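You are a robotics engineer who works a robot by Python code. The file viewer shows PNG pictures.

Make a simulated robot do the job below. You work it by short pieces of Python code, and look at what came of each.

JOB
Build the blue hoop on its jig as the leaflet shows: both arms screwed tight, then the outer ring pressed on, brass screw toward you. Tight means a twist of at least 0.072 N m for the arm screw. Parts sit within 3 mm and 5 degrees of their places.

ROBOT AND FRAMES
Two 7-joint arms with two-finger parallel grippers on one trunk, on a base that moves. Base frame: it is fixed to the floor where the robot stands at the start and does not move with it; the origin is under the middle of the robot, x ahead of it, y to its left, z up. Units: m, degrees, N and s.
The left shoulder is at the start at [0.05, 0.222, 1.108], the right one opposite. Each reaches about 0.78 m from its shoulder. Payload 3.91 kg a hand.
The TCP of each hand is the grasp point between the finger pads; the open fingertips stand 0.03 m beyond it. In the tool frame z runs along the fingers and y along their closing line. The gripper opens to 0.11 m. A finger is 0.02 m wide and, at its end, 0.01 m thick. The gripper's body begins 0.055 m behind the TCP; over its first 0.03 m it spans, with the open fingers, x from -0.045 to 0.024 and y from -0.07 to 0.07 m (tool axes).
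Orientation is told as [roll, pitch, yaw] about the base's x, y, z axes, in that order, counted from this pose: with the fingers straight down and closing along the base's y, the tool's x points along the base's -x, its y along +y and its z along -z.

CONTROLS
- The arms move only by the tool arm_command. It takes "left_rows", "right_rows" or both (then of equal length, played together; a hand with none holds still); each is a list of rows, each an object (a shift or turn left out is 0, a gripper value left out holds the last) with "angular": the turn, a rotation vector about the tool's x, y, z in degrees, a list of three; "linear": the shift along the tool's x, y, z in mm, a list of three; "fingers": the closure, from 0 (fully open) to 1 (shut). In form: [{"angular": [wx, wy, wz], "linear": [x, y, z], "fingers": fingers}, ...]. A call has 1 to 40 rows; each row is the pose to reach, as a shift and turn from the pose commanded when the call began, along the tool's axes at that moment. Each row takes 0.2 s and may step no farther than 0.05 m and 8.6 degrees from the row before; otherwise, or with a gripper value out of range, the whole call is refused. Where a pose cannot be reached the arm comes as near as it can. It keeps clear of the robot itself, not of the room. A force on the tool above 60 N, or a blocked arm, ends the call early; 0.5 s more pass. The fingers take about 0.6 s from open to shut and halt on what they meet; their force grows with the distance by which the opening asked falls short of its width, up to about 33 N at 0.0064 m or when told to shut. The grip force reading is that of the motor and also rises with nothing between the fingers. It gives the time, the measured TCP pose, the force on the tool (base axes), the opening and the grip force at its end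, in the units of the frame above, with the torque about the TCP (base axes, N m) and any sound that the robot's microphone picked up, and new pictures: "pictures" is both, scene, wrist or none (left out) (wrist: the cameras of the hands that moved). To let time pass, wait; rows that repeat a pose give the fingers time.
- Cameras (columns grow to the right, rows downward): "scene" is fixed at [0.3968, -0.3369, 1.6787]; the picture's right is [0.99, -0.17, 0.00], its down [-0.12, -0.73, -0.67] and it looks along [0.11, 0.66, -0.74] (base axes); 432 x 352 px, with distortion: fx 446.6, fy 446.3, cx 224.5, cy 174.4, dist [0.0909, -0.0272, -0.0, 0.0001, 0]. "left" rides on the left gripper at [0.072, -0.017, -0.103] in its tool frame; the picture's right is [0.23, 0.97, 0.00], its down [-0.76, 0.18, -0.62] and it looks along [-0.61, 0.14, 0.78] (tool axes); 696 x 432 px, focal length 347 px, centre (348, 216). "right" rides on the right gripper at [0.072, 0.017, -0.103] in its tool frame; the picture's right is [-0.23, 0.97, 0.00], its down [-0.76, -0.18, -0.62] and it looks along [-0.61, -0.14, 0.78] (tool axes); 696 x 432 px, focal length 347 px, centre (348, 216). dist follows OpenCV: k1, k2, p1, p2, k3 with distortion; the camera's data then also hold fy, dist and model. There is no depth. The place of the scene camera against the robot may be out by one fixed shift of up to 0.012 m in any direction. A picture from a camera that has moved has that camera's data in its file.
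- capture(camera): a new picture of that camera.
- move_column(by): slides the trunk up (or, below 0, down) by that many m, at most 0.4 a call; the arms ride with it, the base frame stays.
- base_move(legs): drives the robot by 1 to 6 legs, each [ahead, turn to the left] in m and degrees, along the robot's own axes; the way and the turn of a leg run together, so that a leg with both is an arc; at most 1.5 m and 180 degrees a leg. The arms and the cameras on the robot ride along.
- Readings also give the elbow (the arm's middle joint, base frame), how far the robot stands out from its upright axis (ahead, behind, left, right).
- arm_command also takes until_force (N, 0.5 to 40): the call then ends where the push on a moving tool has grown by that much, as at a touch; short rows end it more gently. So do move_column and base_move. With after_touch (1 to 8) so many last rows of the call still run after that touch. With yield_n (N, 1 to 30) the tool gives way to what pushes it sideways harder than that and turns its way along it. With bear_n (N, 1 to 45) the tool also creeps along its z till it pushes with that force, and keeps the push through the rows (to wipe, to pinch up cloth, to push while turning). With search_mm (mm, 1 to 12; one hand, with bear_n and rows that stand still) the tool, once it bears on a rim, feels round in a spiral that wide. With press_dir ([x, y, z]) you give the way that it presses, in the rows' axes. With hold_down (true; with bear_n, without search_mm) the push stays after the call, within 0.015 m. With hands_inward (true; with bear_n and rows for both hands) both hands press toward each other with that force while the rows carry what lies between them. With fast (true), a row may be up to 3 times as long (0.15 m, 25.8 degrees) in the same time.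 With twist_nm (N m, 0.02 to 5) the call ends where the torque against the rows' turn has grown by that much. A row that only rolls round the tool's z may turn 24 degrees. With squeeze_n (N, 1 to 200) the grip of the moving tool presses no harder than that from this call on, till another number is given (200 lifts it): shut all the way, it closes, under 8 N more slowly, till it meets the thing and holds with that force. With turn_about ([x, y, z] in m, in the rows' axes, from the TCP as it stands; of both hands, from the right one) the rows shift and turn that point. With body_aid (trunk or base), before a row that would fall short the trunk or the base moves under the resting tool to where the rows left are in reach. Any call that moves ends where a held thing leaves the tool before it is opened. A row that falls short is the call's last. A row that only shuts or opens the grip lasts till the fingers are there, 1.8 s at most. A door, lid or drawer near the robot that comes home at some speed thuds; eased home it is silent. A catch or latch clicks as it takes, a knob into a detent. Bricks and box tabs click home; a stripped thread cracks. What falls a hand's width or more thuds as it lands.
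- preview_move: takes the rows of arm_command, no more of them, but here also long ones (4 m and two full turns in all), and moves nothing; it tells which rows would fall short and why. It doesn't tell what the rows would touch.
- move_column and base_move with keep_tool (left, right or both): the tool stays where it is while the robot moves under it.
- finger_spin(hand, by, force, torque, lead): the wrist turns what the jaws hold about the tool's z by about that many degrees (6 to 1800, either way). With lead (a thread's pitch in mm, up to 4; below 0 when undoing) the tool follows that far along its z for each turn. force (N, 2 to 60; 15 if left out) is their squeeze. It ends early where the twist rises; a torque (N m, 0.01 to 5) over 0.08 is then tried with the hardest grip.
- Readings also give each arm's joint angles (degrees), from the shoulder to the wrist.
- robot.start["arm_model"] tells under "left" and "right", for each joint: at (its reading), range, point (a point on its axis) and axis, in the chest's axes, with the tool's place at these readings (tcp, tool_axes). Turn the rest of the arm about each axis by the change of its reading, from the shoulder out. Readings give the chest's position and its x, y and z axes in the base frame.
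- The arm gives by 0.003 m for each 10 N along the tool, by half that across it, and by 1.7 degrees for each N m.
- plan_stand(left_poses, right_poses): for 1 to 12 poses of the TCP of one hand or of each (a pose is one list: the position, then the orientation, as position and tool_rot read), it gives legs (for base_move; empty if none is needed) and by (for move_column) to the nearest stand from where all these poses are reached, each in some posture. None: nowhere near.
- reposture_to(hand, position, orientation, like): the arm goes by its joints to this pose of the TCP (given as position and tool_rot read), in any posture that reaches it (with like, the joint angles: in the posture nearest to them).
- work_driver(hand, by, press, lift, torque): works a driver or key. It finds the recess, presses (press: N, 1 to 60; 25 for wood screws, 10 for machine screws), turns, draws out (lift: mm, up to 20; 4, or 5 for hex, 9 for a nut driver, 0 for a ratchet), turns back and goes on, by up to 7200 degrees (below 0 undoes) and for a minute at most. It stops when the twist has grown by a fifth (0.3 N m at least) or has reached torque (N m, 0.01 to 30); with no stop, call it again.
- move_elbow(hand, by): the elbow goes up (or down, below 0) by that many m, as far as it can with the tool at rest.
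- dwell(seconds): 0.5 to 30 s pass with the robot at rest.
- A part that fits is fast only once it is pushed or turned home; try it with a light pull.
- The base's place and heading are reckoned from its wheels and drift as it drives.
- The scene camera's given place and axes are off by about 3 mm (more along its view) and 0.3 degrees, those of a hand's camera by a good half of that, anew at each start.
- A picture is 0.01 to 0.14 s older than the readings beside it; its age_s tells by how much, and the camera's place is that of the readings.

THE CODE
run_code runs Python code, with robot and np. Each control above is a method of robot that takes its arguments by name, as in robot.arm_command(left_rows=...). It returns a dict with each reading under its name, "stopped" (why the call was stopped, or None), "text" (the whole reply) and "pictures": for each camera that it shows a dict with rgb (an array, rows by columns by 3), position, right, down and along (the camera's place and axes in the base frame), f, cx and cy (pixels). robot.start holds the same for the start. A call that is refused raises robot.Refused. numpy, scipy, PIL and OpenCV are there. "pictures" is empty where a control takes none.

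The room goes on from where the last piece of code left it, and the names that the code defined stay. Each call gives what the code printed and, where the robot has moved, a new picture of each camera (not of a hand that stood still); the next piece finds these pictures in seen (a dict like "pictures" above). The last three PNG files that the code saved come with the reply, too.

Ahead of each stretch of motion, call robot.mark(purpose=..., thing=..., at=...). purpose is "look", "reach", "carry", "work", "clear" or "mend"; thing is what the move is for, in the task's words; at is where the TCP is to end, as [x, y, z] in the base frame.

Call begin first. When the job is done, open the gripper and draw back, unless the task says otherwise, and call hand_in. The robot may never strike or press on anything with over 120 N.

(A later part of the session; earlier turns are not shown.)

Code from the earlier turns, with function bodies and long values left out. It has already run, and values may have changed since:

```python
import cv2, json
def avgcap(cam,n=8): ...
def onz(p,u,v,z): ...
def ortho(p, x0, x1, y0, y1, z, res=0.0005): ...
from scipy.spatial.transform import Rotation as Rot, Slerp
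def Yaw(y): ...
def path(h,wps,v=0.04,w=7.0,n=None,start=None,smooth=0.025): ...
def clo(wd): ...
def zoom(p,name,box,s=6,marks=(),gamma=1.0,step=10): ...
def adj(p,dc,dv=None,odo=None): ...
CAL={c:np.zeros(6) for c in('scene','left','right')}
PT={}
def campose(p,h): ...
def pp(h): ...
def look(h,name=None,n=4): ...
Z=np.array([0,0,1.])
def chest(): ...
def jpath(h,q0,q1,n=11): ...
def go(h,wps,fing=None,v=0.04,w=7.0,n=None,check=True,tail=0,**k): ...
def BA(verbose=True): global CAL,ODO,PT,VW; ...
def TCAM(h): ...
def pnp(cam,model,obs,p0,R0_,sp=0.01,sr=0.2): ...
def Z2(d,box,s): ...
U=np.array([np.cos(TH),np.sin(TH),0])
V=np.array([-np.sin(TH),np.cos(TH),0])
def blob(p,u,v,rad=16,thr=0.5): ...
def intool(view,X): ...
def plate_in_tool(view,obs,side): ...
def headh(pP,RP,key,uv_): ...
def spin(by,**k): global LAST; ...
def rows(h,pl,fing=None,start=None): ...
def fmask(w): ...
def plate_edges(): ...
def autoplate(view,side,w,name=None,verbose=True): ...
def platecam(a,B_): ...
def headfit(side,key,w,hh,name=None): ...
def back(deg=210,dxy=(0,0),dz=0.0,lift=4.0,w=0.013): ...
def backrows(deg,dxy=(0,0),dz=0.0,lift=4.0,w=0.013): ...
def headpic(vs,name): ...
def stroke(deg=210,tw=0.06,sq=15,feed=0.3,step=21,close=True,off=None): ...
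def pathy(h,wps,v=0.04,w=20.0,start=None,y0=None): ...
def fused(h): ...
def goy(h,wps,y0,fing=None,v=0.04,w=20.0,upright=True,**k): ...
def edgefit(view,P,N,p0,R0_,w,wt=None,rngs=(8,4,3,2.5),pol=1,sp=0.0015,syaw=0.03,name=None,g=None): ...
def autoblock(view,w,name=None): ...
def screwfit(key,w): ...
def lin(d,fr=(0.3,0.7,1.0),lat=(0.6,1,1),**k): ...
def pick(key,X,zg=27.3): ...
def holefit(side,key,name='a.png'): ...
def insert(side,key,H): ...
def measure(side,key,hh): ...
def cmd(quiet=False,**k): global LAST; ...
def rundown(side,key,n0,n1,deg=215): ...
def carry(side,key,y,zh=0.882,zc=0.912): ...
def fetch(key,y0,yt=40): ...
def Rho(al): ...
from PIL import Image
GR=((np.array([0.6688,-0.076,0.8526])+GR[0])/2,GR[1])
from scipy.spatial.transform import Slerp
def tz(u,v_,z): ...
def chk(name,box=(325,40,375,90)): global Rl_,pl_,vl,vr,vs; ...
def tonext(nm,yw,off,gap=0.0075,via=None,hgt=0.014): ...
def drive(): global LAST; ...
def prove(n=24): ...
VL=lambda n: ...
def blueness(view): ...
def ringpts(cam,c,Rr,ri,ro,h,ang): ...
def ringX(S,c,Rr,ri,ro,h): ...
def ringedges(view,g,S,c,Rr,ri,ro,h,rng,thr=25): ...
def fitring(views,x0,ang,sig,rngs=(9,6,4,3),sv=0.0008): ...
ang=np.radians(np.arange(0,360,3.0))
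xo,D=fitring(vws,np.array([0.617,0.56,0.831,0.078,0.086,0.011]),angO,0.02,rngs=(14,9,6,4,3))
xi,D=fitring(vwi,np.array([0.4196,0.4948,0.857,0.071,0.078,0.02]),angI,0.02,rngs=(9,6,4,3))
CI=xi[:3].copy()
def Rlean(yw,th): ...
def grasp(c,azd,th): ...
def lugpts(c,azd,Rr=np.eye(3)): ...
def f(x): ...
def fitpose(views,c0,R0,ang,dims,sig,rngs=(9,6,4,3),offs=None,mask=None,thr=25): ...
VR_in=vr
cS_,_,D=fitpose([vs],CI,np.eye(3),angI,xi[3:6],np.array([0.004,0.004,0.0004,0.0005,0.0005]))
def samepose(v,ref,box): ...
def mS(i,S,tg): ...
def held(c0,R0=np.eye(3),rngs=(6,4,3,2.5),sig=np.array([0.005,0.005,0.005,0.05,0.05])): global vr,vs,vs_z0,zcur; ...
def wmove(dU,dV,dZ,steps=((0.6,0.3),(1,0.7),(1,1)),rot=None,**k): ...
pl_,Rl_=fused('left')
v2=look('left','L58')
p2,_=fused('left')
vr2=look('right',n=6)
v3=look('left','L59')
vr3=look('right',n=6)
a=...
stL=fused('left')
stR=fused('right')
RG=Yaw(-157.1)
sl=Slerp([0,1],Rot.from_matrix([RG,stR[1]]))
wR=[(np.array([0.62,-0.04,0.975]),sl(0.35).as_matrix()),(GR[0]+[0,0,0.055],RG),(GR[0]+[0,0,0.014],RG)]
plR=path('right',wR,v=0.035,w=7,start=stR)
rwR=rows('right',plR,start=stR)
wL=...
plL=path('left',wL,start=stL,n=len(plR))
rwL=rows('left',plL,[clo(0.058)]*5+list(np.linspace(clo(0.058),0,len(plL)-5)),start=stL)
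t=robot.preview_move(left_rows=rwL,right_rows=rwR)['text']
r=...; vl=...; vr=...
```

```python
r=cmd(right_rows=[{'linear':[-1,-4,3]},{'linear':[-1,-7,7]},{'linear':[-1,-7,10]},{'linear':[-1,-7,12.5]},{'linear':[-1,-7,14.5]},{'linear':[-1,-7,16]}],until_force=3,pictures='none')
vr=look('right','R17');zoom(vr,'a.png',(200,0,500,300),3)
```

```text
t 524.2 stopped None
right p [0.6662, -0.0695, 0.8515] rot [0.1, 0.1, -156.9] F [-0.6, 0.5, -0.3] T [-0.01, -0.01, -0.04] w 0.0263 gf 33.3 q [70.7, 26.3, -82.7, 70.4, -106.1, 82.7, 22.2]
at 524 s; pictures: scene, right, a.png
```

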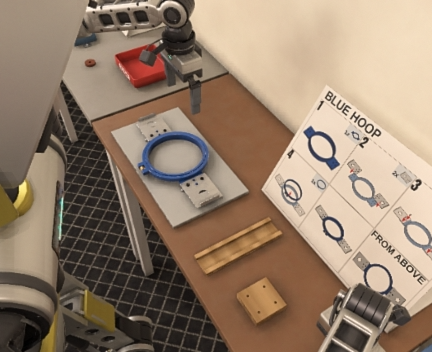

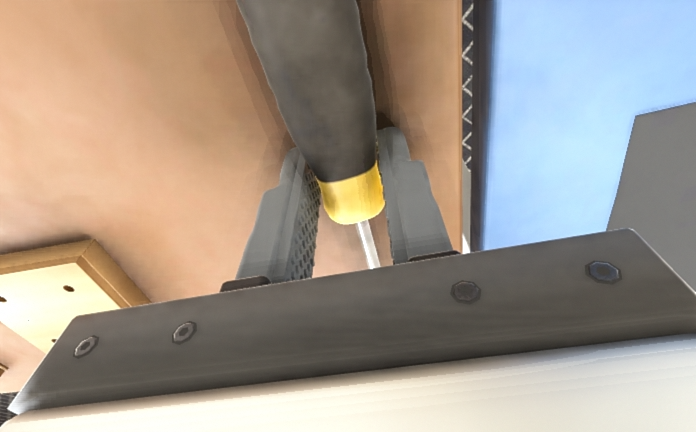

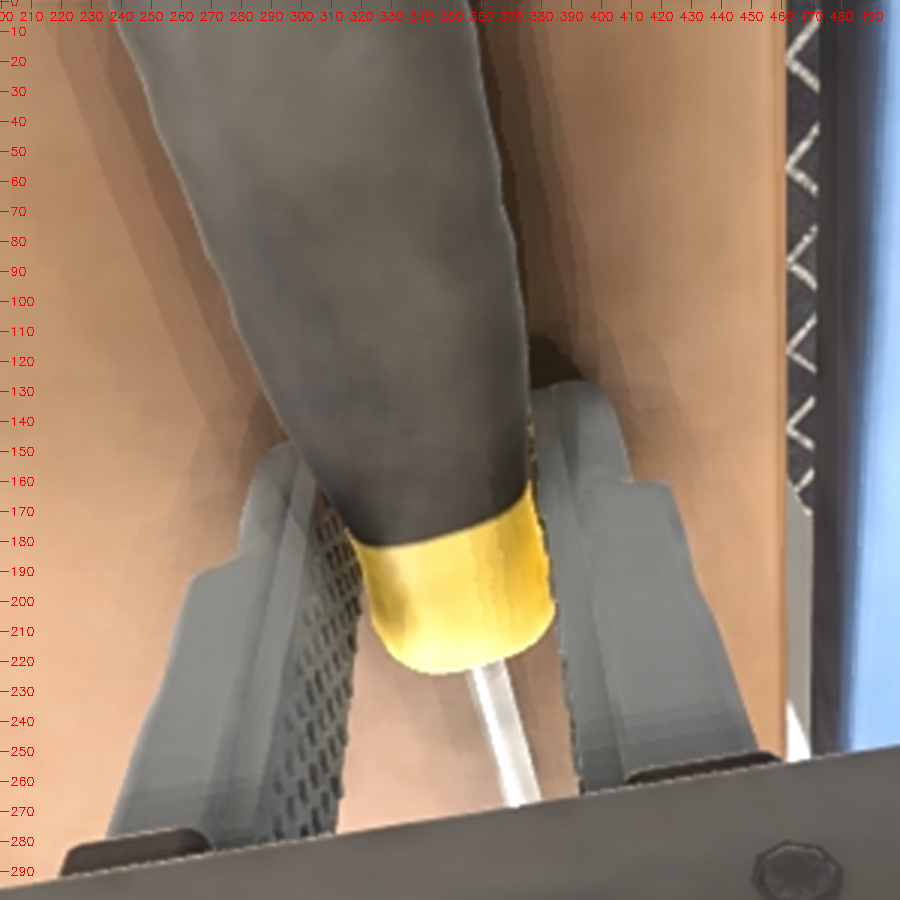

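```python
r=cmd(right_rows=[{'linear':[0,0,a]} for a in (1,2,3,4)],until_force=2.5,pictures='none')
robot.mark(purpose="clear",thing="screwdriver",at=[0.62,-0.07,1.0])
r=cmd(right_rows=[{'fingers':clo(0.034)},{'fingers':clo(0.042)},{'fingers':clo(0.052)},{'fingers':clo(0.052)}],pictures='none')
vr=look('right','R18');zoom(vr,'a.png',(200,0,500,300),3)
```

```text
t 525.3 stopped stopped in row 3 (right hand): the force on the tool changed by as much as was asked; the commanded pose now lies on the row's line, as far along as the tool got
right p [0.6662, -0.0696, 0.8514] rot [0.1, 0.1, -156.9] F [-0.4, -0.3, 1.1] T [0.05, -0.07, 0.01] w 0.0263 gf 33.7 q [70.7, 26.2, -82.7, 70.4, -106.1, 82.8, 22.2]
t 527.1 stopped None
right p [0.6633, -0.0691, 0.8501] rot [0.2, 0.2, -157.4] F [-1.1, -0.6, -0.3] T [0.0, 0.03, 0.02] w 0.0525 gf 0.1 q [70.6, 26.4, -82.7, 70.7, -106.2, 82.8, 22.8]
at 527 s; pictures: scene, right, a.png
```

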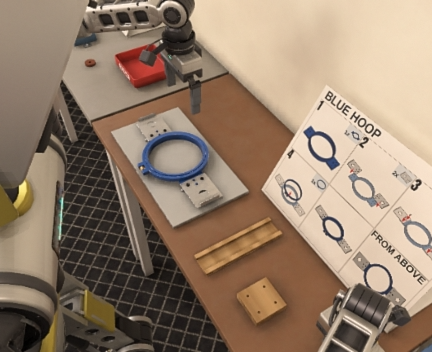

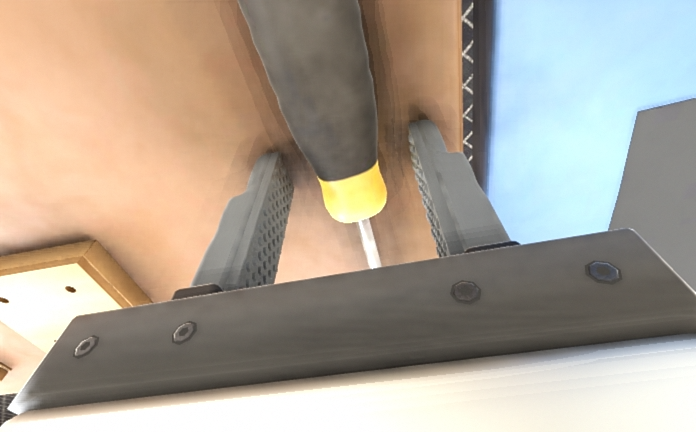

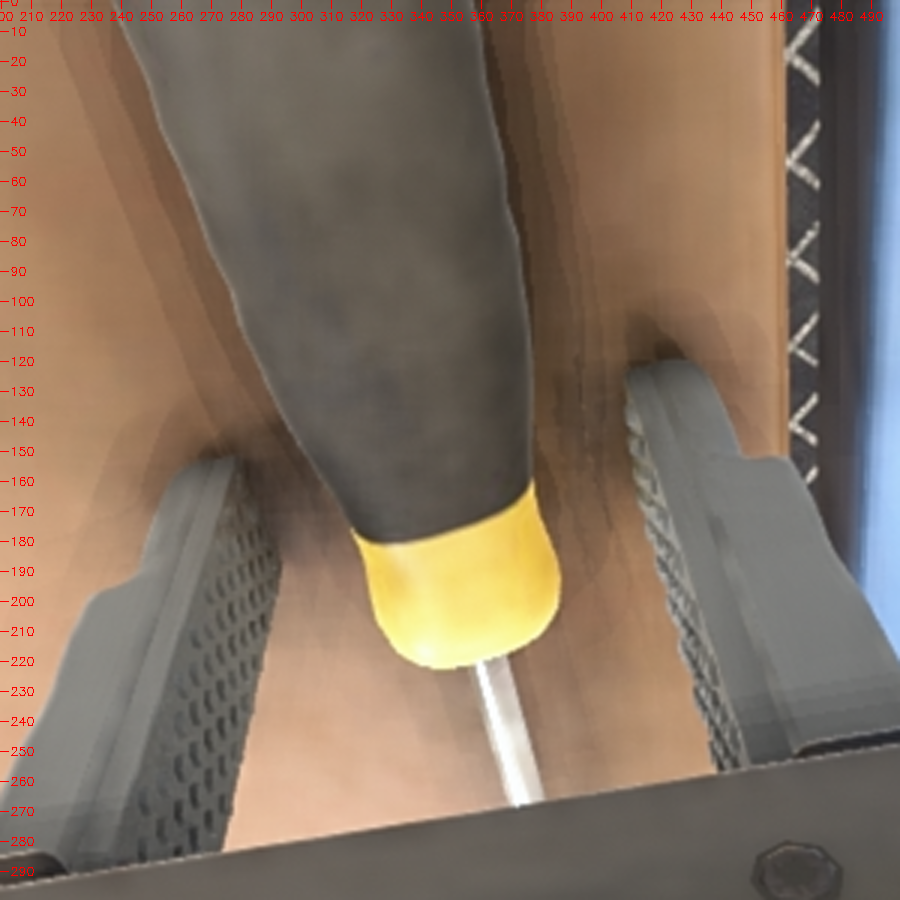

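```python
p,R=fused('right')
r=go('right',[(p+[0,0,0.05],R),(np.array([0.62,-0.085,1.0]),R)],fing=lambda i,n: clo(0.052) if i<3 else 0.0,v=0.035,pictures='none')
vs=adj(avgcap('scene',8),CAL['scene']);vl=look('left','L61',n=6);vr=look('right','R19')
zoom(vs,'a.png',(105,100,255,235),8,gamma=0.9)
o=ortho(vs,0.28,0.56,0.30,0.69,0.849,res=0.0004)
def px(P): return (int((0.69-P[1])/0.0004),int((0.56-P[0])/0.0004))
Cs=cS_
cv2.line(o,px(Cs),px(Cs-0.115*U),(255,0,0),1);cv2.line(o,px(Cs-0.17*V),px(Cs+0.17*V),(0,255,0),1)
Image.fromarray(o).save('b.png')
xi2,D=fitring([vl],np.r_[CI,xi[3],xo[4],0.0165],ang[np.abs((np.degrees(ang)-21.7+180)%360-180)<55],np.array([0.004,0.004,0.001,0.0001,0.0001,0.0002]),rngs=(5,3,2.5),sv=1e-5)
print('first',CI*1000)
print('screws now',[np.round((onz(vl,u,w_,0.843)-PT[k])[:2]*1000,1) for k,(u,w_) in dict(hRf=(225.3,8.2),hLn=(495.6,19.3),hLf=(473.2,71)).items()])
```

```text
t 529.0 stopped None
right p [0.6233, -0.0867, 1.0016] rot [0.0, 0.0, -157.0] F [-0.5, -0.9, 0.2] T [-0.01, 0.0, 0.04] w 0.1098 gf 0.1 q [82.7, 36.3, -75.6, 90.6, -95.9, 99.9, 31.2]
right pose [ 0.6224 -0.0877  1.0015] [  -0.06   -0.02 -157.04]
   err mm [ 2.4 -2.7  1.5] deg [0.14 0.31 0.31]
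fit [417.96 494.44 851.52  71.87  85.88  16.57] [(63, 0.13)]
[[-0.0, 0.0, 0.0]]
first [418.8338 494.4369 851.2707]
screws now [array([-1.5,  0.6]), array([-1.1, -0.4]), array([-1.6, -0.7])]
at 529 s; pictures: scene, right, a.png, b.png
```

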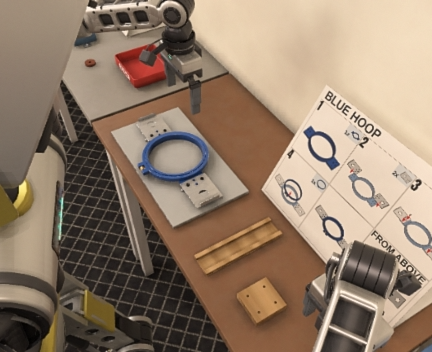

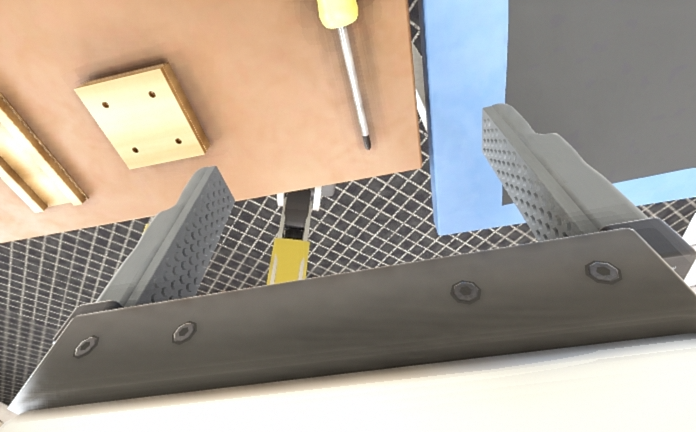

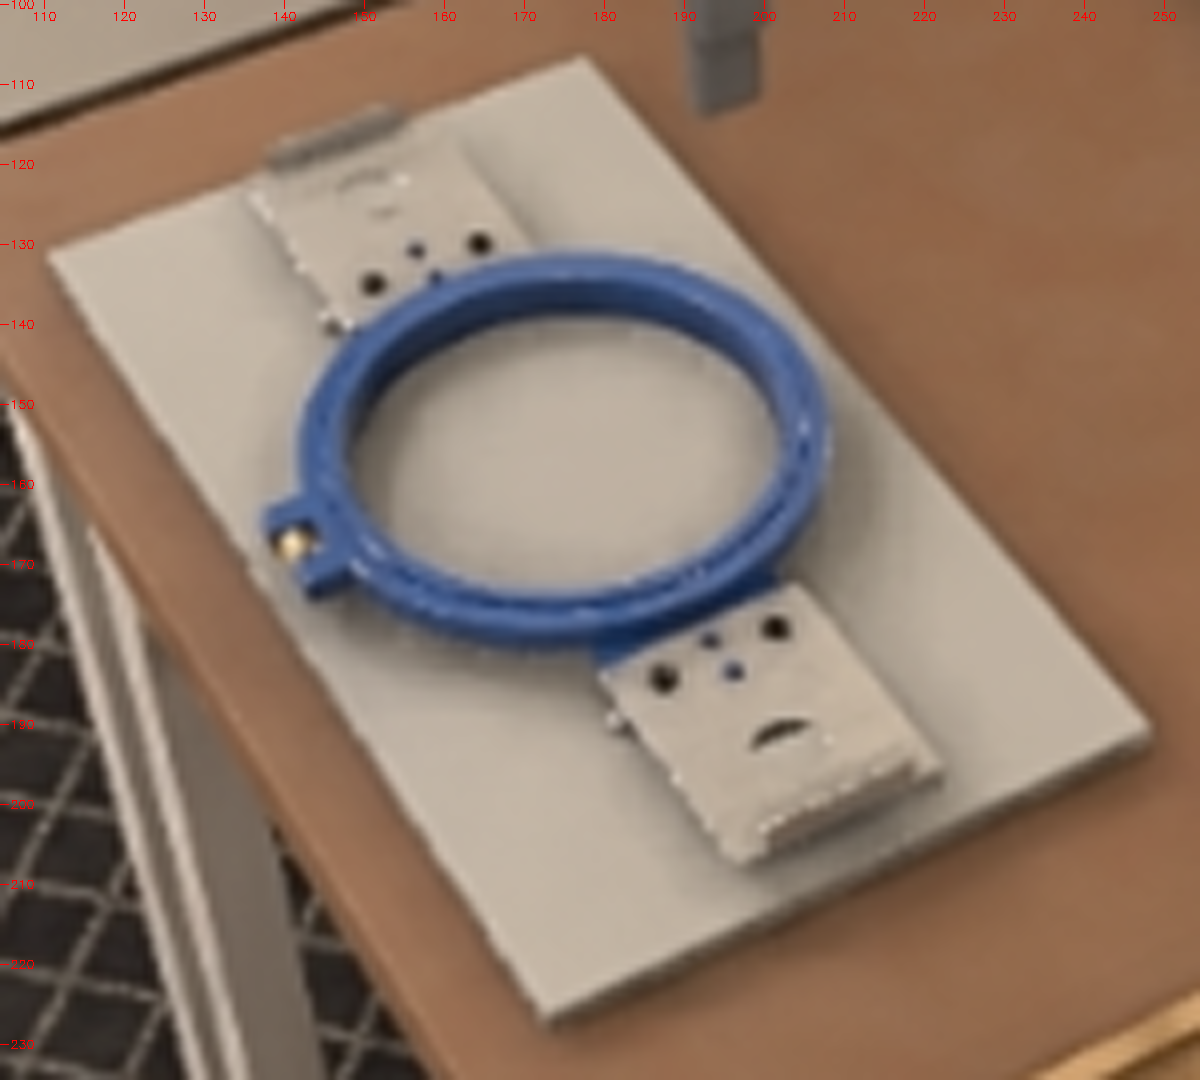

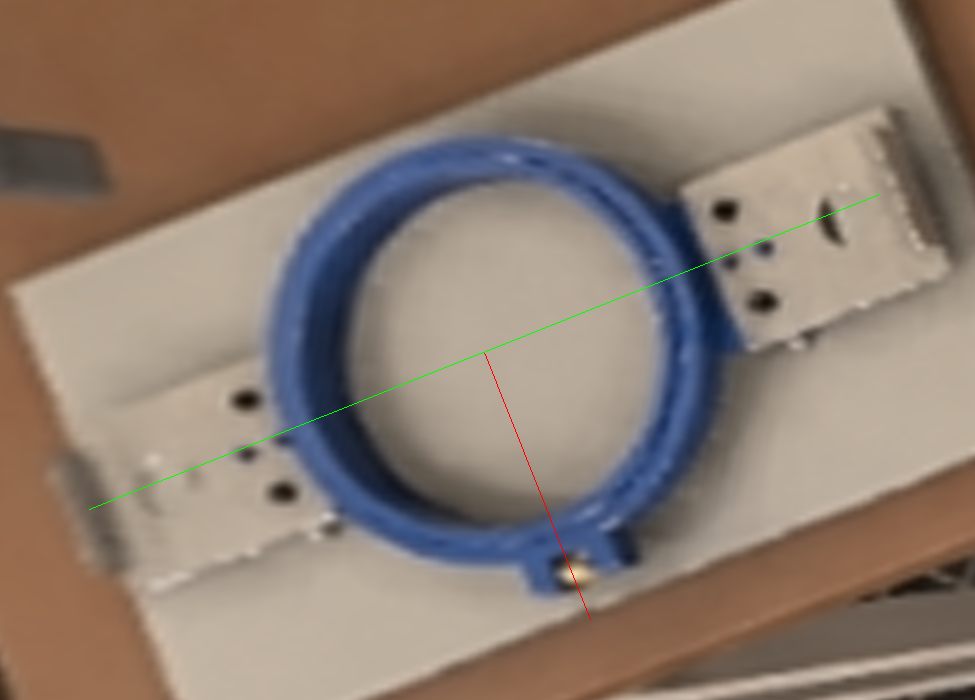

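Request:
hand_in()

```text
Handed in.
```

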